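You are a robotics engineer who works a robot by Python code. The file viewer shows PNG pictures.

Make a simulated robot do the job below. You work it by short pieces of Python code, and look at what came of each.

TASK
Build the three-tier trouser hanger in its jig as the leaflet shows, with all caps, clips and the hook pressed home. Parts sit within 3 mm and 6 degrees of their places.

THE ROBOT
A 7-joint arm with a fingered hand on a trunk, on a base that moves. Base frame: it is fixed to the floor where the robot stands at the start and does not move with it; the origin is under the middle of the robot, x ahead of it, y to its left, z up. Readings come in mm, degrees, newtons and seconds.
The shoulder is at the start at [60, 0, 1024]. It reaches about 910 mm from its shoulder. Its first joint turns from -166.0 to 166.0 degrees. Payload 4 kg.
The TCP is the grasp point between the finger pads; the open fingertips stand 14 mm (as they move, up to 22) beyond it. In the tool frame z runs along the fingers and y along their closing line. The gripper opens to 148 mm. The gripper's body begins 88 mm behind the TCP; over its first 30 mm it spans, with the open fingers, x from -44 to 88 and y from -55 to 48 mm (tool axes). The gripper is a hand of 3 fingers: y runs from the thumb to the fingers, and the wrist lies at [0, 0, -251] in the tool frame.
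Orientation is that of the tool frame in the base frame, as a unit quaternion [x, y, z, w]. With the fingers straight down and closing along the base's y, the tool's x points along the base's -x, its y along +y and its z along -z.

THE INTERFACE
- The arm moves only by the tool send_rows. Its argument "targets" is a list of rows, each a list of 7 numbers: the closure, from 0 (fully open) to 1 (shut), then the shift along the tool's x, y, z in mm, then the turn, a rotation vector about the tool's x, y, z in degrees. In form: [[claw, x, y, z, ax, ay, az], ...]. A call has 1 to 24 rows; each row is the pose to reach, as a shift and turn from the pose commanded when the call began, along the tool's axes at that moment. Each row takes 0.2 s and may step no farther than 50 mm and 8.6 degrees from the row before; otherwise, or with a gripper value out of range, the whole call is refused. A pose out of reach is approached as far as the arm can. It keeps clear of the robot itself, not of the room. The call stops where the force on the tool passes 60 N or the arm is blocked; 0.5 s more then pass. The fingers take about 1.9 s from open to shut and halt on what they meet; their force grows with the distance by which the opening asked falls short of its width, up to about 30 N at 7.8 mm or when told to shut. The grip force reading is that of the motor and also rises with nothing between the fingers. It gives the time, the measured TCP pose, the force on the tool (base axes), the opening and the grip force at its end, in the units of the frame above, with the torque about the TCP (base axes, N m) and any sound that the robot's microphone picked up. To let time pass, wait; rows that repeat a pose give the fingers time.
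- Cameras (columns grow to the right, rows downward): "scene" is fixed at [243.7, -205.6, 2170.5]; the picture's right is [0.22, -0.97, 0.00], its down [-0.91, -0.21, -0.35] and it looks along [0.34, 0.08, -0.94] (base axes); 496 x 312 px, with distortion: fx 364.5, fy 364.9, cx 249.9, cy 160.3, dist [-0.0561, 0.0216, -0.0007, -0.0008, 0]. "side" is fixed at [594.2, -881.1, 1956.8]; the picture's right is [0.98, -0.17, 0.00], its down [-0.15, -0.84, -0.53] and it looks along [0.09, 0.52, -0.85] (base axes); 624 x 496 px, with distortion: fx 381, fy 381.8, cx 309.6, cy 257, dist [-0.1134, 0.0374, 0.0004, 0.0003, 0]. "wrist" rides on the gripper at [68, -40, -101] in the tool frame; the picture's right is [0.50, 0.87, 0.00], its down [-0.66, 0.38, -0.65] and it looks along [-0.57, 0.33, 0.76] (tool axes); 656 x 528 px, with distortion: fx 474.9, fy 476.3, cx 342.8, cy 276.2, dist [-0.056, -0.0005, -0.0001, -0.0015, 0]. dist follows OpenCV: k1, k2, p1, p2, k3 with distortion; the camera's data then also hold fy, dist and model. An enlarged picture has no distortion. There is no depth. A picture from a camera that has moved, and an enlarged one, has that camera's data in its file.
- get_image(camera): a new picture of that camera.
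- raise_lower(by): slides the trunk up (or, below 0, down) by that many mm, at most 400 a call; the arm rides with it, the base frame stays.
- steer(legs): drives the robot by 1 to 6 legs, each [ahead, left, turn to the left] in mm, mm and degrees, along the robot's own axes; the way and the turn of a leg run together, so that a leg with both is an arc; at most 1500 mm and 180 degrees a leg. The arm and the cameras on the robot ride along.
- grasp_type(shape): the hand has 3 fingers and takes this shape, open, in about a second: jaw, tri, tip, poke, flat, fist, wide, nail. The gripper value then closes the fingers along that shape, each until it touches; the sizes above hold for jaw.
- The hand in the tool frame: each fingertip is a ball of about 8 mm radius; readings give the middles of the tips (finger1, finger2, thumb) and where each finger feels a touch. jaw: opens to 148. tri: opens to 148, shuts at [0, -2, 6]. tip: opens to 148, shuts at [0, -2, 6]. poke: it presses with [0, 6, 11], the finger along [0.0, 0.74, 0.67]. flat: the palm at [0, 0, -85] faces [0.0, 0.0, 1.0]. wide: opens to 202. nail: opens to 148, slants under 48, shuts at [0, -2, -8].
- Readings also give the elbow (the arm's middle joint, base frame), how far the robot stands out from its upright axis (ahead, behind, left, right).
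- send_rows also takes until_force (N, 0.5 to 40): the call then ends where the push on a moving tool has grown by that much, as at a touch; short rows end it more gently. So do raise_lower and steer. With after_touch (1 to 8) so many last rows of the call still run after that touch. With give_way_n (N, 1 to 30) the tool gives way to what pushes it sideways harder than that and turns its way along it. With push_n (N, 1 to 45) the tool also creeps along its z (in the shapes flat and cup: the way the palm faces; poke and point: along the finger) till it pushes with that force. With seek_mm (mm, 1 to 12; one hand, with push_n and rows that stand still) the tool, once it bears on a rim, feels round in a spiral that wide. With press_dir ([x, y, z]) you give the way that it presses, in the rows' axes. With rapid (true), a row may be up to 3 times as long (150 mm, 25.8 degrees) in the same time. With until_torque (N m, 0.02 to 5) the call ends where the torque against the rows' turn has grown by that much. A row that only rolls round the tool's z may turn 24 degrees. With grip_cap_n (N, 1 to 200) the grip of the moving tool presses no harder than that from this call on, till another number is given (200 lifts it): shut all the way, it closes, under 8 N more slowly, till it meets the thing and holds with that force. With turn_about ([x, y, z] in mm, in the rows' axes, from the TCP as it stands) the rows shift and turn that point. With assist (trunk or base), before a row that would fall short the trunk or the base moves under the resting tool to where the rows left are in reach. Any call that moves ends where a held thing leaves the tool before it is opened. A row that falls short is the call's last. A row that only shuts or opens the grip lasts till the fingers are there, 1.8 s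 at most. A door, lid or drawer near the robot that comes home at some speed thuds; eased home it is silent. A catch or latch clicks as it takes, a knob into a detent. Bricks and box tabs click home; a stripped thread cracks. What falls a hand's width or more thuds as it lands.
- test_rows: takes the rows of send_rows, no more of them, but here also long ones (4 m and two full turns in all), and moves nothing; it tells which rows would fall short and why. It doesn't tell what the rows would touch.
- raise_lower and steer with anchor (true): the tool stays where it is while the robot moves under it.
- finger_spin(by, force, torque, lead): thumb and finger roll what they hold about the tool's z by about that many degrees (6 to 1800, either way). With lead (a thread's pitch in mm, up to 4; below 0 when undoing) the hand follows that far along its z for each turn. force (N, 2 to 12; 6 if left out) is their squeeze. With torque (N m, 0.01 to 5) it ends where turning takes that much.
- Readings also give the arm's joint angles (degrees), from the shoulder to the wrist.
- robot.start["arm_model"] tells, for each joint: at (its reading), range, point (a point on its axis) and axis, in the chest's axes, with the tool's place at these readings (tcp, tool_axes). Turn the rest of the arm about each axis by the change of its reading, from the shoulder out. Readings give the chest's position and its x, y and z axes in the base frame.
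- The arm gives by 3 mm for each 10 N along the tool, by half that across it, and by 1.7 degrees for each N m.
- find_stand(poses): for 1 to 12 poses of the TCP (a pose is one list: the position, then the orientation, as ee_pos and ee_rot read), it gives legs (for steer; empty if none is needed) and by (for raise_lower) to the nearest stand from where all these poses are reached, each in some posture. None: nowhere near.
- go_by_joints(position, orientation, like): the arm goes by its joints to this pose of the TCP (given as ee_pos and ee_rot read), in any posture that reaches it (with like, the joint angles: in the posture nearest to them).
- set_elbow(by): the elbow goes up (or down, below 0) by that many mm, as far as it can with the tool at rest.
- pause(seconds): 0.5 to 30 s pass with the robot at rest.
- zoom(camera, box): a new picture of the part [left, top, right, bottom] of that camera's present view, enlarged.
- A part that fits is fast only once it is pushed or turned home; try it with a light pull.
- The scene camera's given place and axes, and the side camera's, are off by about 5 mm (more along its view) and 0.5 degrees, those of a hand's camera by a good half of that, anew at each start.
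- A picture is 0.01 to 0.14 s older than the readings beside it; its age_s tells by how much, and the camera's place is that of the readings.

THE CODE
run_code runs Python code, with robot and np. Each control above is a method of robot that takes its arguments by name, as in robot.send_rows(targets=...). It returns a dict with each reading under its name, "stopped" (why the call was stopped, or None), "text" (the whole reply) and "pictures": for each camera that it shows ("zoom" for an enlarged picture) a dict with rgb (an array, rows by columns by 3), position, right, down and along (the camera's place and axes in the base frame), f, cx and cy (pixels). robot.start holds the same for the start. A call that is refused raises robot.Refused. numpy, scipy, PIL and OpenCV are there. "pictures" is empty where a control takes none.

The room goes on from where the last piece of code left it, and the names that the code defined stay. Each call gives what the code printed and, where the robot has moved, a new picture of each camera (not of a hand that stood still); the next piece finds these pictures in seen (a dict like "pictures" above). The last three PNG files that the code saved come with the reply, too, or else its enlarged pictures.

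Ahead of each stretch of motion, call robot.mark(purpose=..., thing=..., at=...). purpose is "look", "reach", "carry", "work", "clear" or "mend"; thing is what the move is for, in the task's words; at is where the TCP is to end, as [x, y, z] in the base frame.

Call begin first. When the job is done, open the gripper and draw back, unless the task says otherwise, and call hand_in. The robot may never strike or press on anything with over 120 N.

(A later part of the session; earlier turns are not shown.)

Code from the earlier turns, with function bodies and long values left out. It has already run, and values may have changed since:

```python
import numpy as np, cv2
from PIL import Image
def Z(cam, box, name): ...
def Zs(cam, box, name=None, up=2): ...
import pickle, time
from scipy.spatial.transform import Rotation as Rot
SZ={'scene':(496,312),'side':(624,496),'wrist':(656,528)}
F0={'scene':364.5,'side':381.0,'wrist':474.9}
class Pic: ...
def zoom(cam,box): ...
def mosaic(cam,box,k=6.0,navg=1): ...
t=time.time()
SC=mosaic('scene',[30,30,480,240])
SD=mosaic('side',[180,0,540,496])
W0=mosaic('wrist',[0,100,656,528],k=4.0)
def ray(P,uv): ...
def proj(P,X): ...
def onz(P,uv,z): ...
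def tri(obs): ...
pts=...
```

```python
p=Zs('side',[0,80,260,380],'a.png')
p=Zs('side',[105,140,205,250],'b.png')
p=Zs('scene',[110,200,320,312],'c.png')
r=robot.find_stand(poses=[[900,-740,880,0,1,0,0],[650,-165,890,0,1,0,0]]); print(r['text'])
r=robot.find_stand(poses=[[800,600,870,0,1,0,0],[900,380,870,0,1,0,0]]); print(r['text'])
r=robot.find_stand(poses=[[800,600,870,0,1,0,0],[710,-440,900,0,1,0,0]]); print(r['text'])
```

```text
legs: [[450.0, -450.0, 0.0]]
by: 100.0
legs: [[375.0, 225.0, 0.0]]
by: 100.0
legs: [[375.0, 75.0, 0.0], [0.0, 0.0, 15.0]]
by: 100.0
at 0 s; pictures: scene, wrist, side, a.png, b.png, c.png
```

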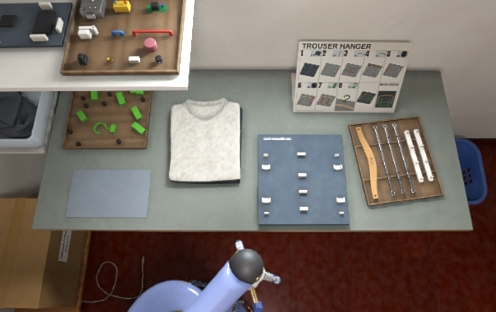

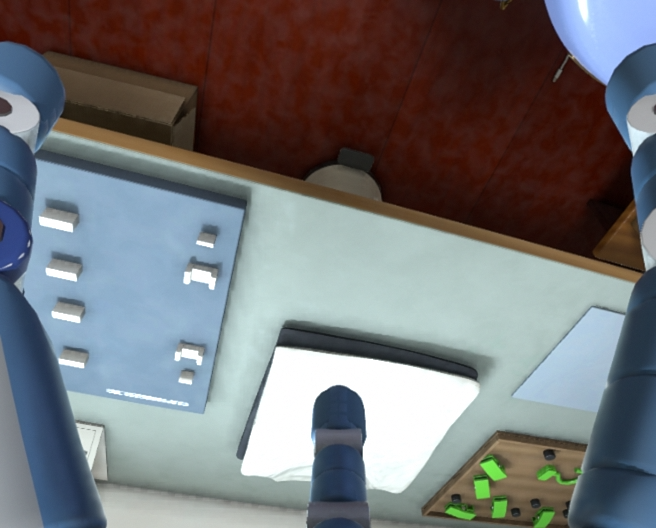

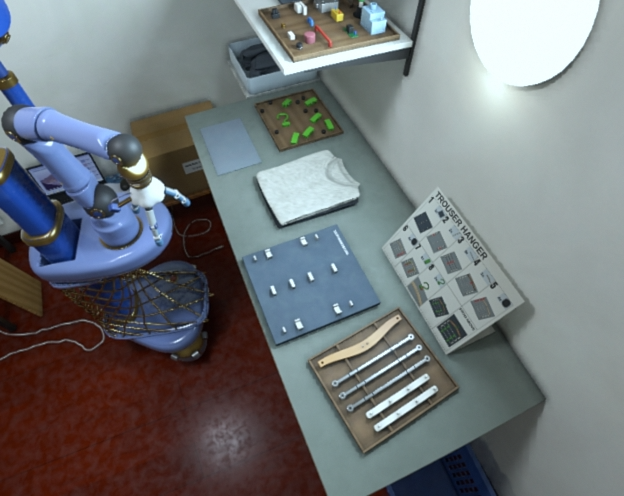

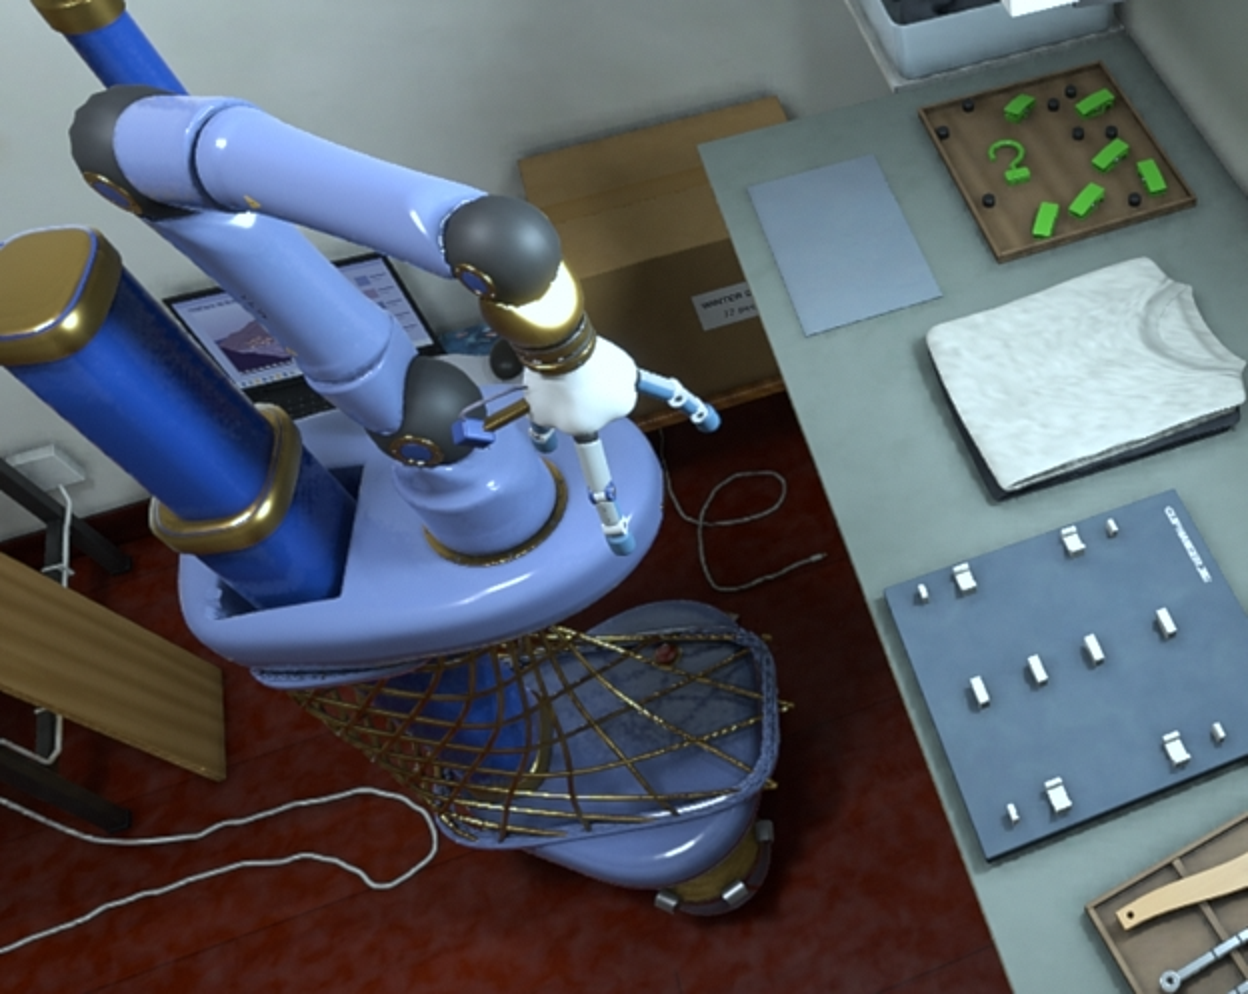

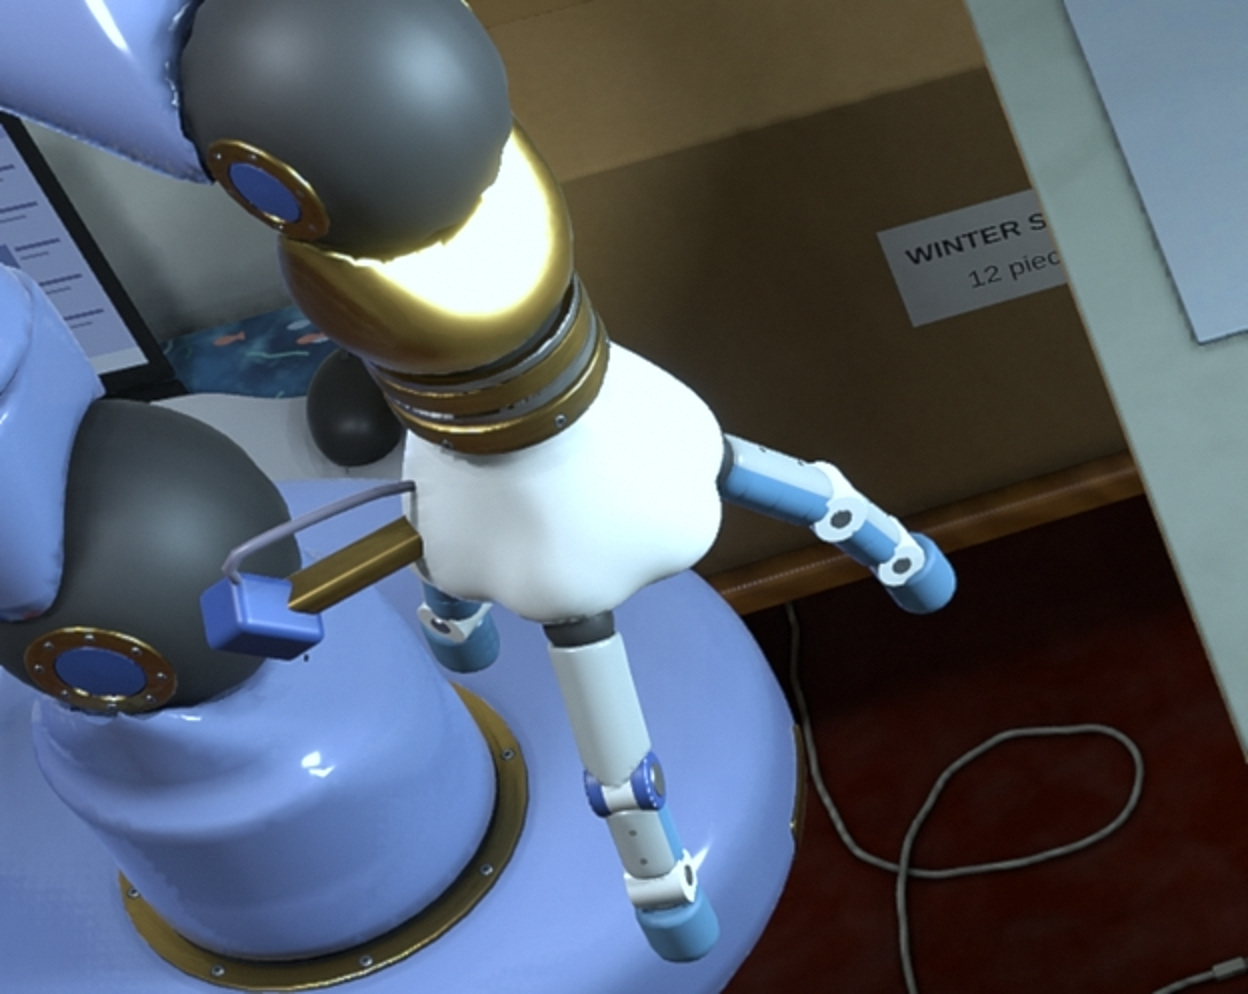

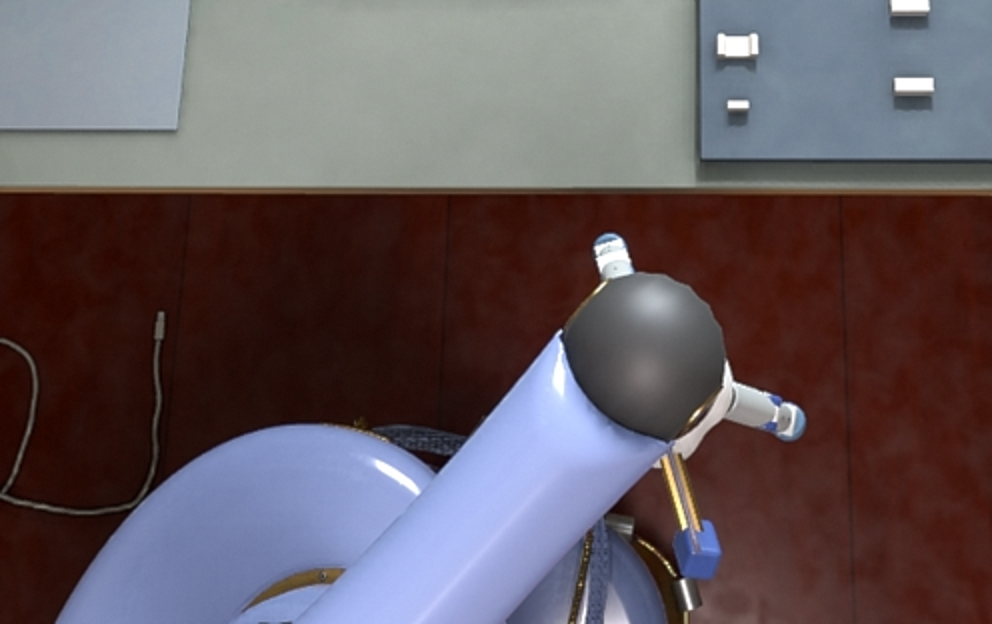

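```python
def show(P,box,name,scale=2,step=50,marks=(),gain=1.0,gamma=1.0):
    l,t,r,b=[int(x) for x in box]
    A=np.array([[scale,0,-l*scale],[0,scale,-t*scale]],float)
    im=cv2.warpAffine(P.rgb,A,(int((r-l)*scale),int((b-t)*scale)),flags=cv2.INTER_CUBIC)
    if gain!=1 or gamma!=1: im=(255*((im/255.*gain).clip(0,1))**gamma).astype(np.uint8)
    im=np.ascontiguousarray(im)
    if step:
        for x in range((l//step+1)*step,r,step):
            X=int((x-l)*scale); cv2.line(im,(X,0),(X,8),(255,255,0),1); cv2.putText(im,str(x),(X+2,20),0,0.4,(255,255,0),1)
        for y in range((t//step+1)*step,b,step):
            Y=int((y-t)*scale); cv2.line(im,(0,Y),(8,Y),(255,255,0),1); cv2.putText(im,str(y),(10,Y+4),0,0.4,(255,255,0),1)
    for m in marks:
        X,Y=(m[0]-l)*scale,(m[1]-t)*scale
        cv2.drawMarker(im,(int(round(X)),int(round(Y))),(255,0,0),cv2.MARKER_CROSS,9,1)
    if name: Image.fromarray(im).save(name)
    return im
RS=mosaic('side',[10,170,240,375],k=4); RC=mosaic('scene',[100,225,320,312],k=4); RW=mosaic('wrist',[0,0,656,230],k=2)
for P,n in((RS,'a.png'),(RC,'b.png'),(RW,'c.png')):
    show(P,[0,0,P.rgb.shape[1],P.rgb.shape[0]],n,scale=1,gamma=0.7); print(P.rgb.shape)
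```

```text
(903, 1006, 3)
(357, 898, 3)
(556, 1382, 3)
at 0 s; pictures: a.png, b.png, c.png
```

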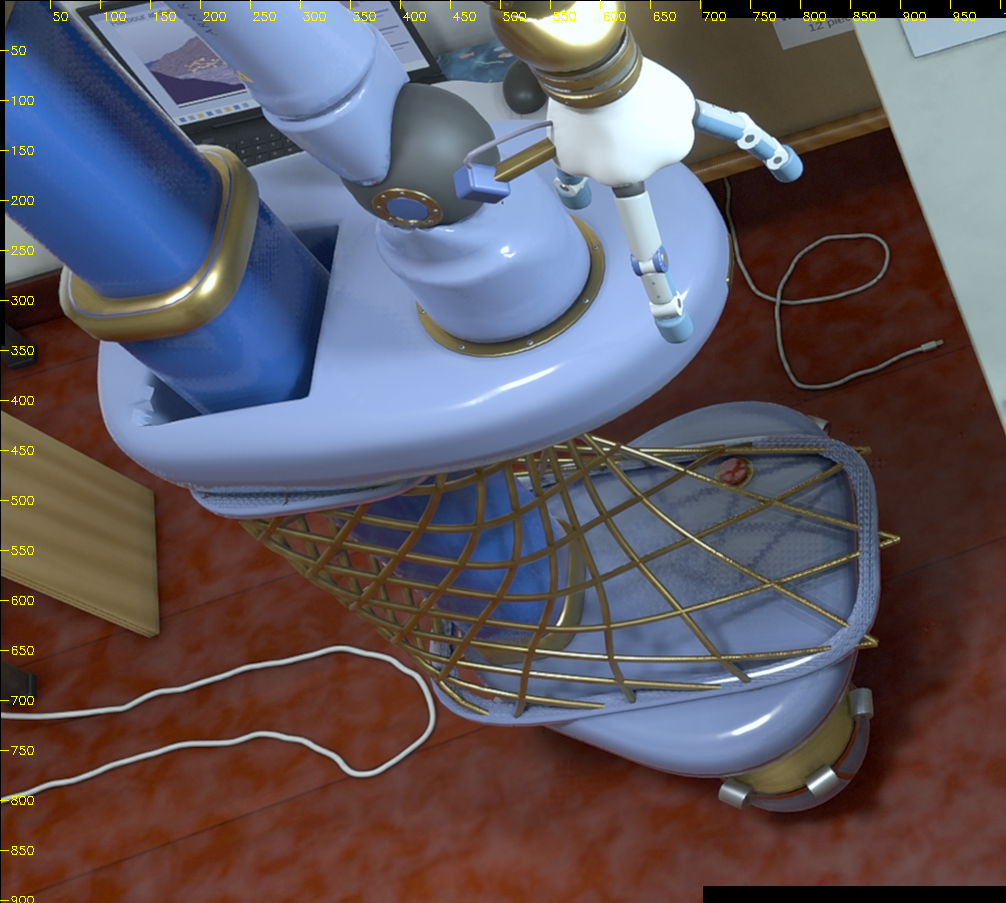

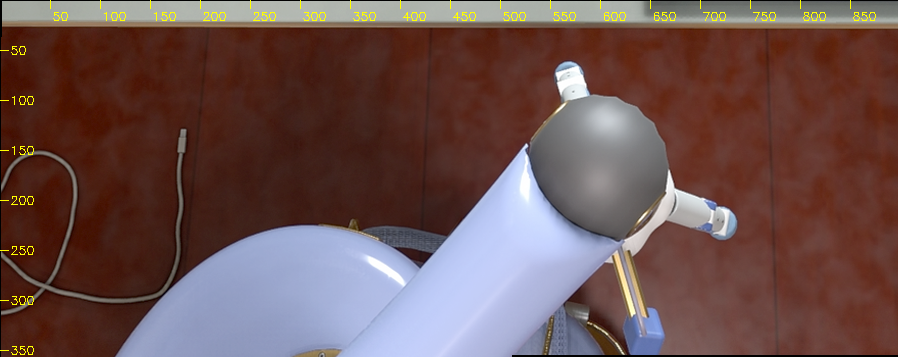

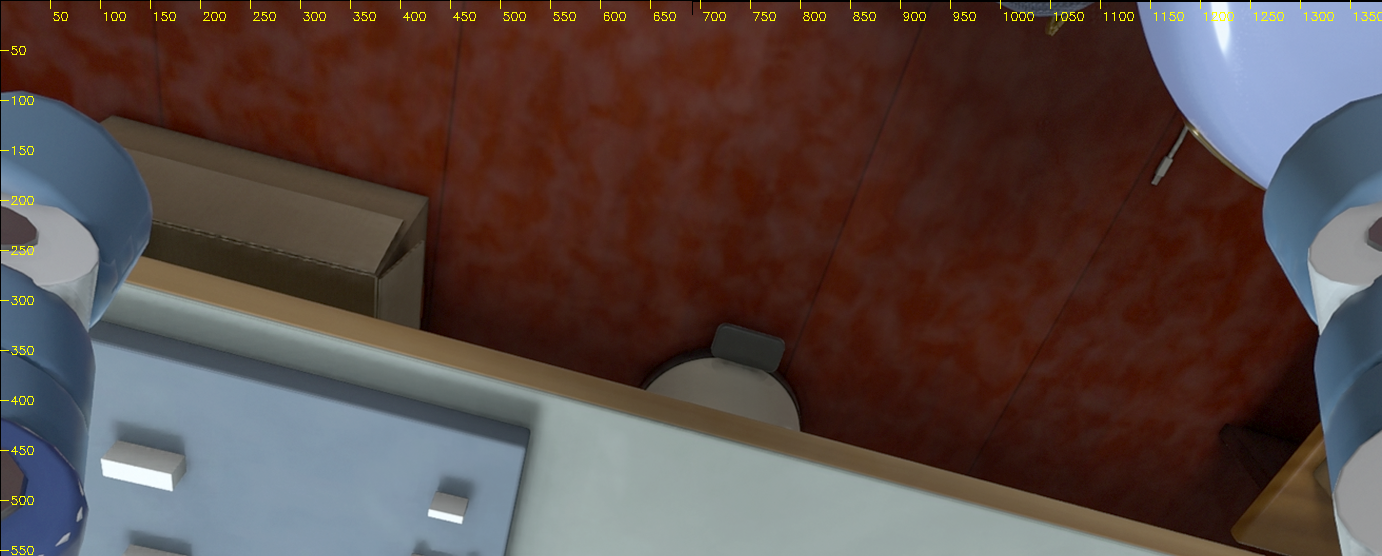

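```python
TH=np.radians(12.7)
def T(X):
    X=np.asarray(X,float); c,s=np.cos(TH),np.sin(TH)
    return np.stack([c*X[...,0]+s*X[...,1],-s*X[...,0]+c*X[...,1],X[...,2]],-1)
def B(U):
    U=np.asarray(U,float); c,s=np.cos(TH),np.sin(TH)
    return np.stack([c*U[...,0]-s*U[...,1],s*U[...,0]+c*U[...,1],U[...,2]],-1)
print('net tip',tri([(RS,(898,538)),(RC,(354,220)),(RW,(1052,34))]))
print('plug',tri([(RS,(941,343)),(RC,(183,129)),(RW,(1154,184))]))
print('wheel clip',tri([(RS,(860,700)),(RC,(578,311))]))
print('gold front',tri([(RS,(733,250)),(RW,(1218,158))]))
for z in (800,830,862): print('platform front',z,onz(RC,(300,226),z),onz(RC,(200,265),z),onz(RC,(400,258),z))
print('arm base ring', [onz(RS,uv,862) for uv in ((417,300),(495,356),(603,270))])
print('platform hole',[onz(RS,uv,862) for uv in ((307,397),(337,226),(140,424))])
for y in (-150,-170,-190):
    for uv in ((400,478),(300,487),(400,440)):
        d=ray(RS,uv); print(y,uv,RS.pos+d*(y-RS.pos[1])/d[1])
print('pedal',T(onz(RW,(752,330),15)),T(onz(RW,(720,357),30)))
print('carton',T(onz(RW,(428,197),0)),T(onz(RW,(112,116),0)), T(onz(RW,(420,330),0)))
for z in (150,200,250): print(T(onz(RW,(403,220),z)),T(onz(RW,(378,275),z)))
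print('leg',T(onz(RW,(1222,430),0)), 'wood',[T(onz(RW,(1233,538),z)) for z in (100,150,200)])
print('table edge',T(onz(RW,(800,432),856)),T(onz(RW,(140,288),856)),T(onz(RW,(800,408),826)))
for k,(a,b) in pts.items():
    print(k,T(tri([(SC,np.array(a)*2+.5),(SD,np.array(b)*2+.5)])[0]))
```

```text
net tip (array([235.34, 172.16,  25.8 ]), array([32.46,  9.41, 35.62]))
plug (array([304.16, 425.36,  58.15]), array([ 8.97,  3.76, 12.58]))
wheel clip (array([ 203.2 , -169.64,  218.83]), array([2.06, 2.06]))
gold front (array([240.7 ,   6.45, 849.39]), array([13.47, 13.47]))
platform front 800 [227.11  77.2  800.  ] [175.91 153.68 800.  ] [221.18 -17.15 800.  ]
platform front 830 [227.47  71.01 830.  ] [177.39 145.82 830.  ] [221.67 -21.27 830.  ]
platform front 862 [227.86  64.4  862.  ] [178.97 137.43 862.  ] [222.2  -25.67 862.  ]
arm base ring [array([-21.5 ,   3.75, 862.  ]), array([ 51.13, -68.29, 862.  ]), array([136.8 ,   8.51, 862.  ])]
platform hole [array([-100.57,  -82.99,  862.  ]), array([-102.37,  100.67,  862.  ]), array([-233.11,  -86.14,  862.  ])]
-150 (400, 478) [ -36.92 -150.    820.54]
-150 (300, 487) [-113.1  -150.    829.48]
-150 (400, 440) [  -9.92 -150.    877.11]
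-170 (400, 478) [ -19.66 -170.    851.62]
-170 (300, 487) [ -93.75 -170.    860.32]
-170 (400, 440) [   6.6  -170.    906.64]
-190 (400, 478) [  -2.39 -190.    882.71]
-190 (300, 487) [ -74.4  -190.    891.16]
-190 (400, 440) [  23.13 -190.    936.18]
pedal [723.34 -53.28  15.  ] [767.48 -85.21  30.  ]
carton [ 681.24 -496.5    -0.  ] [ 697.74 -866.08    0.  ] [ 867.06 -488.13    0.  ]
[ 652.86 -492.29  150.  ] [ 726.48 -514.41  150.  ]
[ 630.5  -481.74  200.  ] [ 700.67 -502.83  200.  ]
[ 608.13 -471.19  250.  ] [ 674.86 -491.24  250.  ]
leg [673.06 668.8    0.  ] wood [array([787.26, 725.44, 100.  ]), array([759.89, 681.1 , 150.  ]), array([732.51, 636.76, 200.  ])]
table edge [ 379.99 -166.52  856.  ] [ 395.89 -441.05  856.  ] [ 384.58 -162.84  826.  ]
jigFL [ 786.92 -283.14  864.8 ]
jigFR [ 784.54 -611.73  869.15]
jigNR [ 436.01 -610.99  866.62]
jigNL [ 435.24 -282.83  865.33]
matFL [641.27 427.94 855.67]
matFR [641.03 126.3  855.98]
matNR [456.38 124.26 858.68]
matNL [455.73 421.43 864.59]
yokeF [ 807.78 -681.06  871.46]
yokeN [ 539.67 -716.13  871.65]
bar3N [ 558.68 -861.88  872.28]
bar3F [ 825.8  -826.52  873.86]
shelf [ 690.48  -92.09 1367.95]
leafTL [1041.44 -425.92 1104.93]
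leafTR [1040.17 -837.31 1107.52]
leafBL [ 891.65 -428.25  855.12]
leafBR [ 890.33 -837.18  861.49]
hookblk [810.85 291.34 871.51]
tabNL [412.75 543.48 858.21]
tabFR [ 1087.15 -1069.89   856.28]
at 0 s; pictures: none, as the robot has not moved
```

```python
def ortho(P,box,z,name=None,res=0.3,step=20,marks=(),gamma=1.0,lines=()):
    # box: u0,u1,v0,v1 ; picture: up = +u, left = +v
    u0,u1,v0,v1=box
    vs=np.arange(v1,v0,-res); us=np.arange(u1,u0,-res)
    V,U=np.meshgrid(vs,us)
    uv=proj(P,B(np.stack([U,V,np.full_like(U,z)],-1))).astype(np.float32)
    src=P.rgb
    pxmm=P.f/np.linalg.norm(B([(u0+u1)/2,(v0+v1)/2,z])-P.pos)*res
    if pxmm>1.5: src=cv2.GaussianBlur(src,(0,0),pxmm*0.35)
    im=cv2.remap(src,uv[...,0],uv[...,1],cv2.INTER_CUBIC)
    if gamma!=1: im=(255*(im/255.)**gamma).astype(np.uint8)
    im=np.ascontiguousarray(im)
    if step:
        for v in np.arange(np.ceil(v0/step)*step,v1,step):
            X=int(round((v1-v)/res)); cv2.line(im,(X,0),(X,8),(255,255,0),1); cv2.putText(im,str(int(v)),(X+2,20),0,0.36,(255,255,0),1)
        for u in np.arange(np.ceil(u0/step)*step,u1,step):
            Y=int(round((u1-u)/res)); cv2.line(im,(0,Y),(8,Y),(255,255,0),1); cv2.putText(im,str(int(u)),(10,Y+4),0,0.36,(255,255,0),1)
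    for m in marks:
        c=((v1-m[1])/res,(u1-m[0])/res)
        if len(m)>2: cv2.circle(im,(int(round(c[0]*16)),int(round(c[1]*16))),int(round(m[2]/res*16)),(255,0,0),1,cv2.LINE_AA,4)
        else: cv2.drawMarker(im,(int(round(c[0])),int(round(c[1]))),(255,0,0),cv2.MARKER_CROSS,9,1)
    for L in lines:
        q=np.array([[(v1-m[1])/res*16,(u1-m[0])/res*16] for m in L]).round().astype(np.int32)
        cv2.polylines(im,[q],False,(255,0,0),1,cv2.LINE_AA,4)
    if name: Image.fromarray(im).save(name)
    return im
def hcat(ims,name):
    h=max(i.shape[0] for i in ims)
    Image.fromarray(np.hstack([np.pad(i,((0,h-i.shape[0]),(0,4),(0,0))) for i in ims])).save(name)
def vcat(ims,name):
    w=max(i.shape[1] for i in ims)
    Image.fromarray(np.vstack([np.pad(i,((0,4),(0,w-i.shape[1]),(0,0))) for i in ims])).save(name)
hcat([ortho(P,[700,1040,130,490],875,res=0.45) for P in (SC,SD)],'a.png')
hcat([ortho(P,[420,800,-630,-270],878,res=0.45) for P in (SC,SD)],'b.png')
hcat([ortho(P,[490,880,-980,-630],875,res=0.45) for P in (SC,SD)],'c.png')
```

```text
at 0 s; pictures: a.png, b.png, c.png
```

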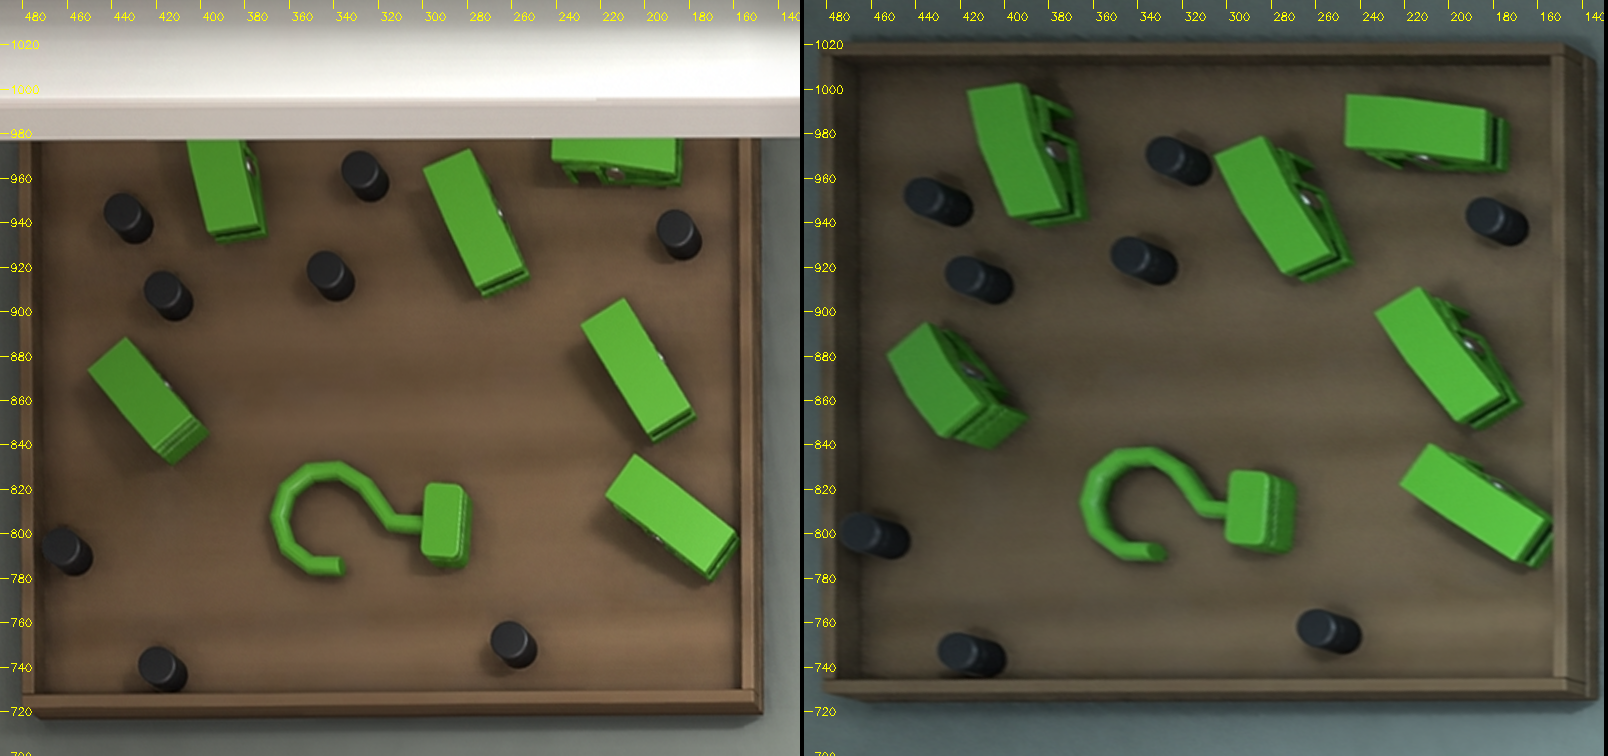

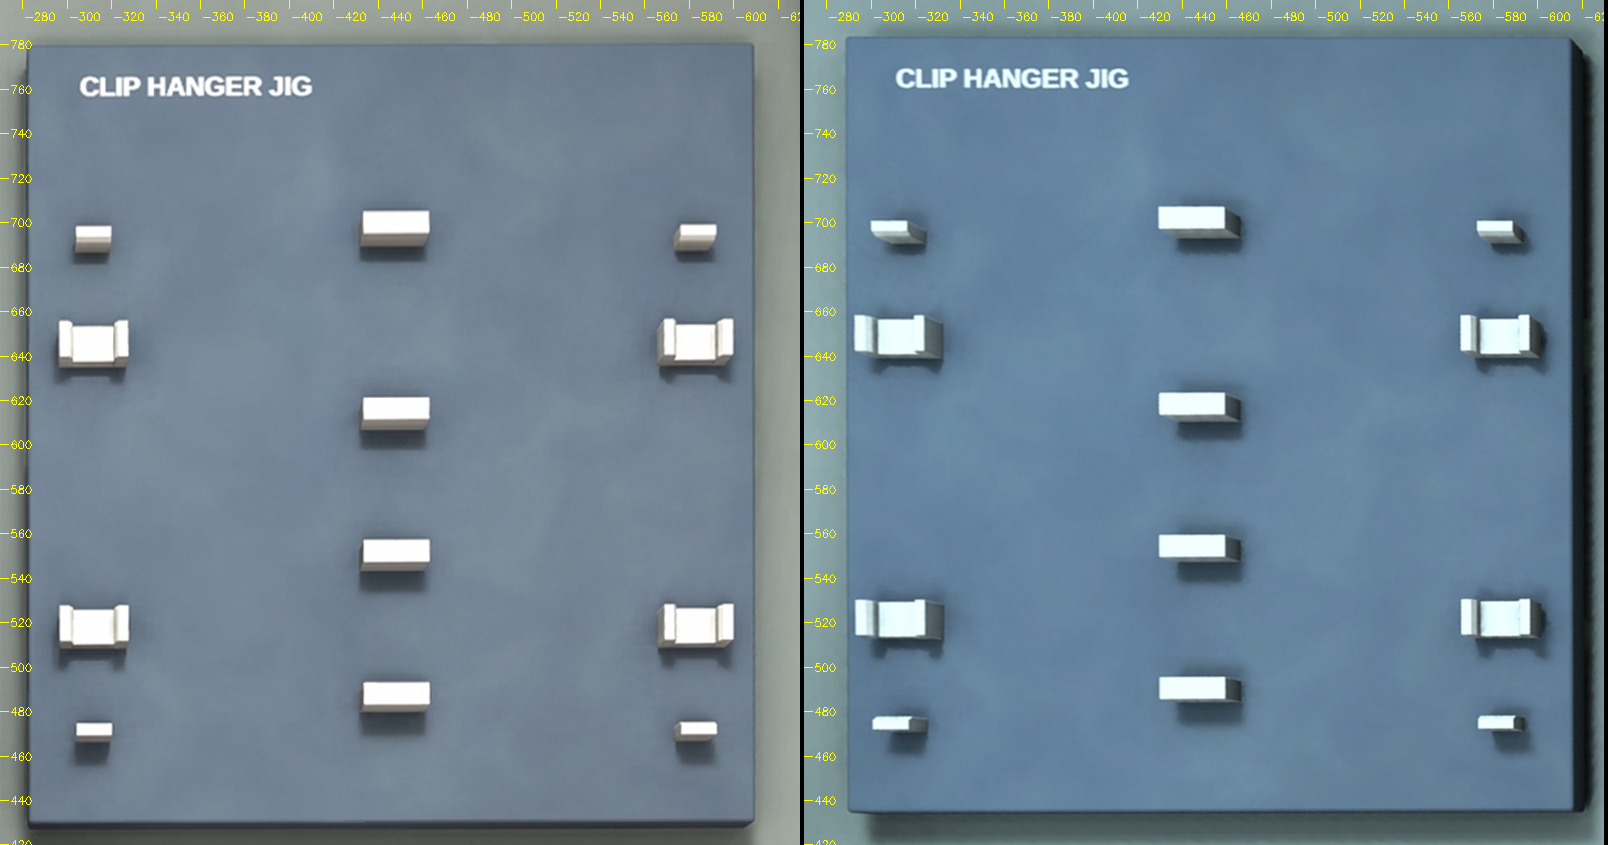

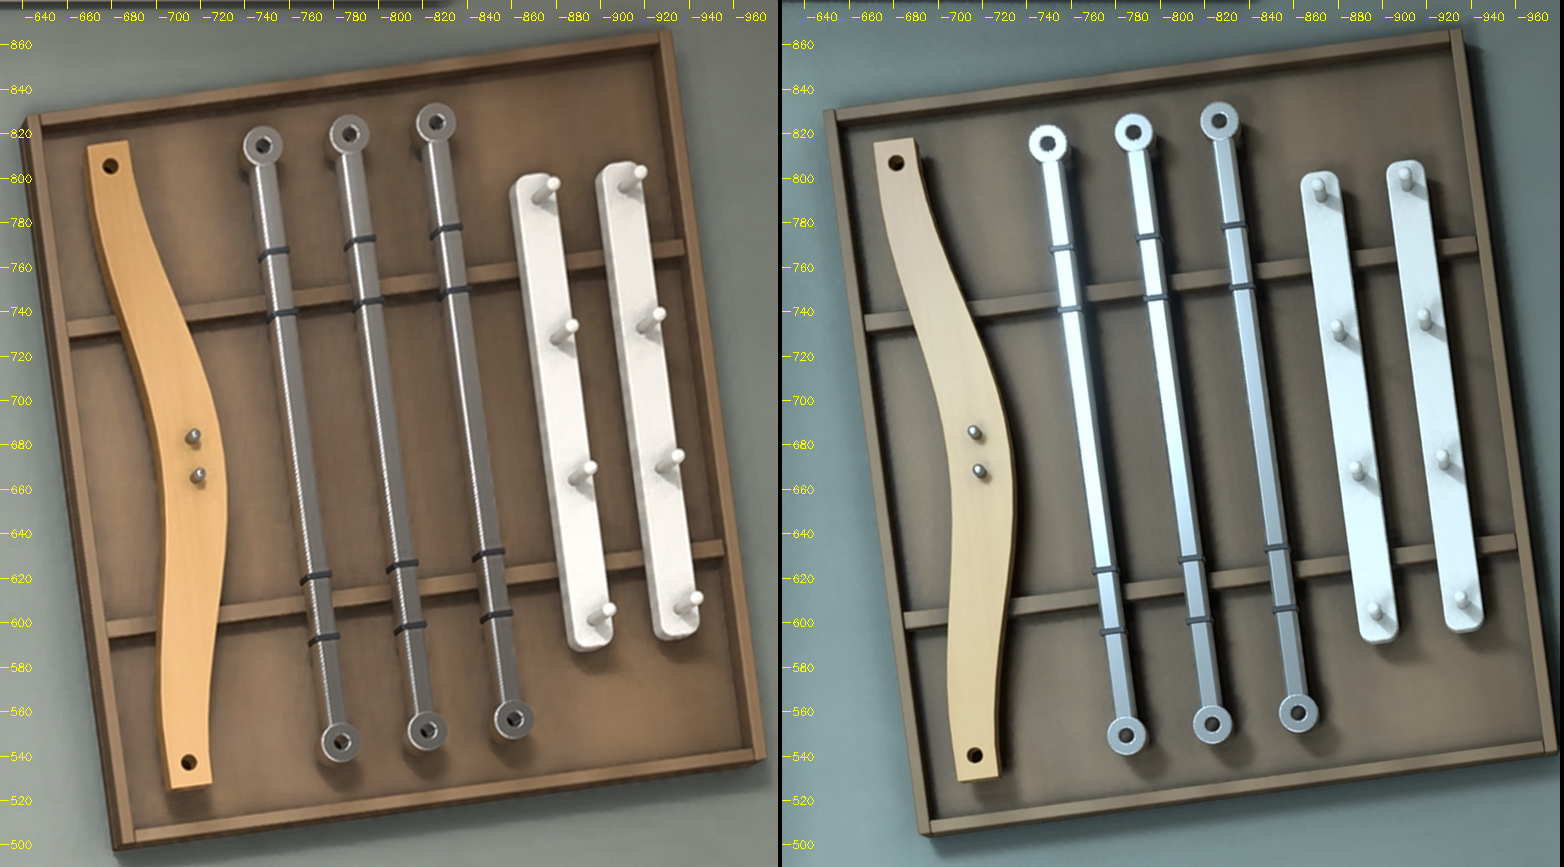

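```python
LOG=[]
class S: pass
st=S(); st.r=robot.start; st.claw=0.0
RTB=Rot.from_euler('z',TH).as_matrix()   # table -> base
def upd(r,show_=True):
    st.r=r; LOG.append({k:v for k,v in r.items() if k!='pictures'})
    if show_: rep(r)
    return r
def pose(r=None):
    r=r or st.r
    return RTB.T@np.array(r['ee_pos'],float), RTB.T@Rot.from_quat(r['ee_rot']).as_matrix()
R0=np.diag([-1.,1,-1])
def Rpsi(psi): return Rot.from_euler('z',psi,degrees=True).as_matrix()@R0
def ypr(R):
    e=Rot.from_matrix(R@R0.T); y=np.degrees(np.arctan2(-R[0,1],R[1,1]))
    return np.array([y,*np.degrees(np.arcsin(R[:2,2]))])   # yaw, lean of tool z toward u, toward v
def rep(r=None):
    r=r or st.r; p,R=pose(r)
    print('t',r['time'],'pos',p,'yaw/lean',ypr(R),'F',RTB.T@np.array(r['ft_force']),'Tq',RTB.T@np.array(r['wrist_torque']),'w',r['width'],'g',r['grasp_force'],'stop',r['stopped'])
    print('   tips',r['fingertips'],'elbow',T(r['elbow']),'q',r['joint angles'],'chest',T(r['chest position']))
    ex={k:v for k,v in r.items() if k not in robot.start and k!='text'}
    if ex: print('   ',ex)
def mark(purpose,thing,at): robot.mark(purpose=purpose,thing=thing,at=[float(x) for x in B(at)])
def drive(u,v,head=0.0,**kw):
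    x,y,h=st.r['robot x, y, heading']; tgt=B([u,v,0])[:2]; phi=np.degrees(TH)+head-h
    if abs(phi)<0.6: phi=0.0
    a=np.radians(h+phi/2); D=tgt-np.array([x,y]); k=1 if phi==0 else np.radians(phi/2)/np.sin(np.radians(phi/2))
    leg=[k*(np.cos(a)*D[0]+np.sin(a)*D[1]),k*(-np.sin(a)*D[0]+np.cos(a)*D[1]),phi]
    print('leg',np.array(leg))
    return upd(robot.steer(legs=[[float(x) for x in leg]],**kw))
mark('reach','first side rail',[436,-780,1118])
r=drive(135,-600)
print(r['text'])
```

```text
leg [ 200.84 -583.45   12.9 ]
t 3.7 pos [ 425.14 -798.09 1118.  ] yaw/lean [ 0.04 -0.01 -0.11] F [ 0.38 -0.6   1.4 ] Tq [ 0.03  0.03 -0.03] w 148.0 g 0.0 stop None
   tips [[71.2, 41.1, 5.7], [-71.3, 41.2, 6.0], [0.3, -81.9, 6.2]] elbow [ 145.16 -632.69 1357.2 ] q [3.1, -12.8, -28.0, 106.1, -6.0, 85.3, -120.1] chest [ 130.45 -616.97 1023.8 ]
time: 3.7
ee_pos: [590.2, -685.1, 1118.0]
ee_rot: [-0.111, 0.994, -0.001, 0.0]
ft_force: [0.5, -0.5, 1.4]
wrist_torque: [0.02, 0.04, -0.03]
width: 148.0
grasp_force: 0.0
shape: jaw
fingertips: [[71.2, 41.1, 5.7], [-71.3, 41.2, 6.0], [0.3, -81.9, 6.2]]
joint angles: [3.1, -12.8, -28.0, 106.1, -6.0, 85.3, -120.1]
elbow: [280.7, -585.3, 1357.2]
trunk travel left (down, up): [-459.0, 131.0]
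robot x, y, heading: [262.7, -573.5, 12.7]
stands out: [378.0, 312.0, 326.0, 284.0]
chest position: [262.9, -573.2, 1023.8]
chest axes: [[0.9756, 0.2195, 0.0], [-0.2195, 0.9756, 0.0002], [0.0001, -0.0002, 1.0]]
at 4 s; pictures: scene, wrist, side
```

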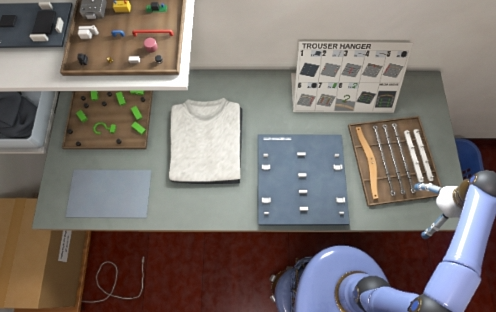

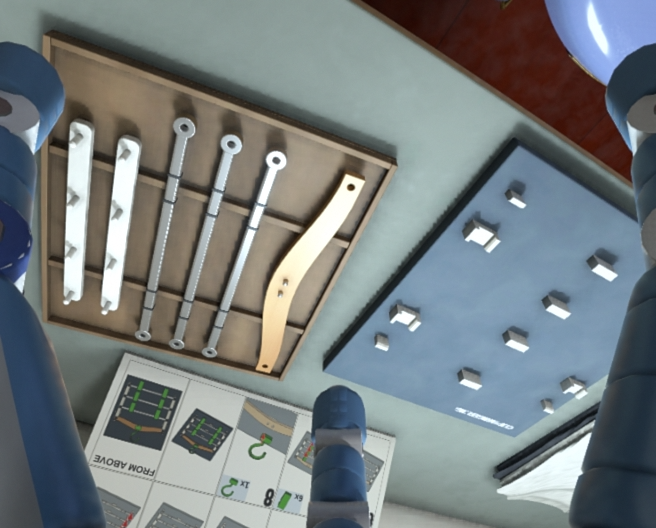

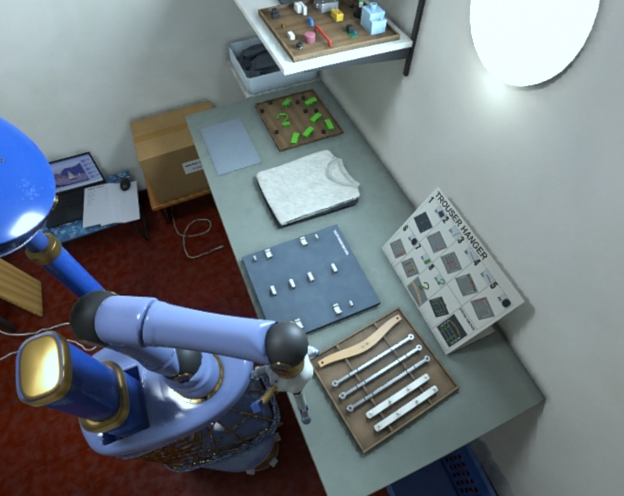

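```python
W0.reading=robot.start
W1=mosaic('wrist',[20,10,656,460],k=3.0); W1.reading=LOG[-1]
for P in (W0,W1):
    p=np.array(P.reading['ee_pos']); R=Rot.from_quat(P.reading['ee_rot']).as_matrix()
    print(R.T@(P.pos-p), (R.T@P.R).T.round(4).tolist())
hcat([ortho(P,[420,800,-630,-270],878,res=0.45) for P in (W0,W1)],'a.png')
hcat([ortho(P,[490,880,-980,-630],875,res=0.45) for P in (W1,)],'b.png')
show(W1,[0,0,W1.rgb.shape[1],W1.rgb.shape[0]],'c.png',scale=0.8,step=100);
```

```text
[  67.08  -41.27 -100.5 ] [[0.4991, 0.8665, 0.0007], [-0.6557, 0.3781, -0.6535], [-0.5666, 0.3257, 0.7569]]
[  67.31  -39.32 -100.41] [[0.4983, 0.867, -0.0013], [-0.6559, 0.376, -0.6546], [-0.567, 0.327, 0.756]]
at 4 s; pictures: a.png, b.png, c.png
```

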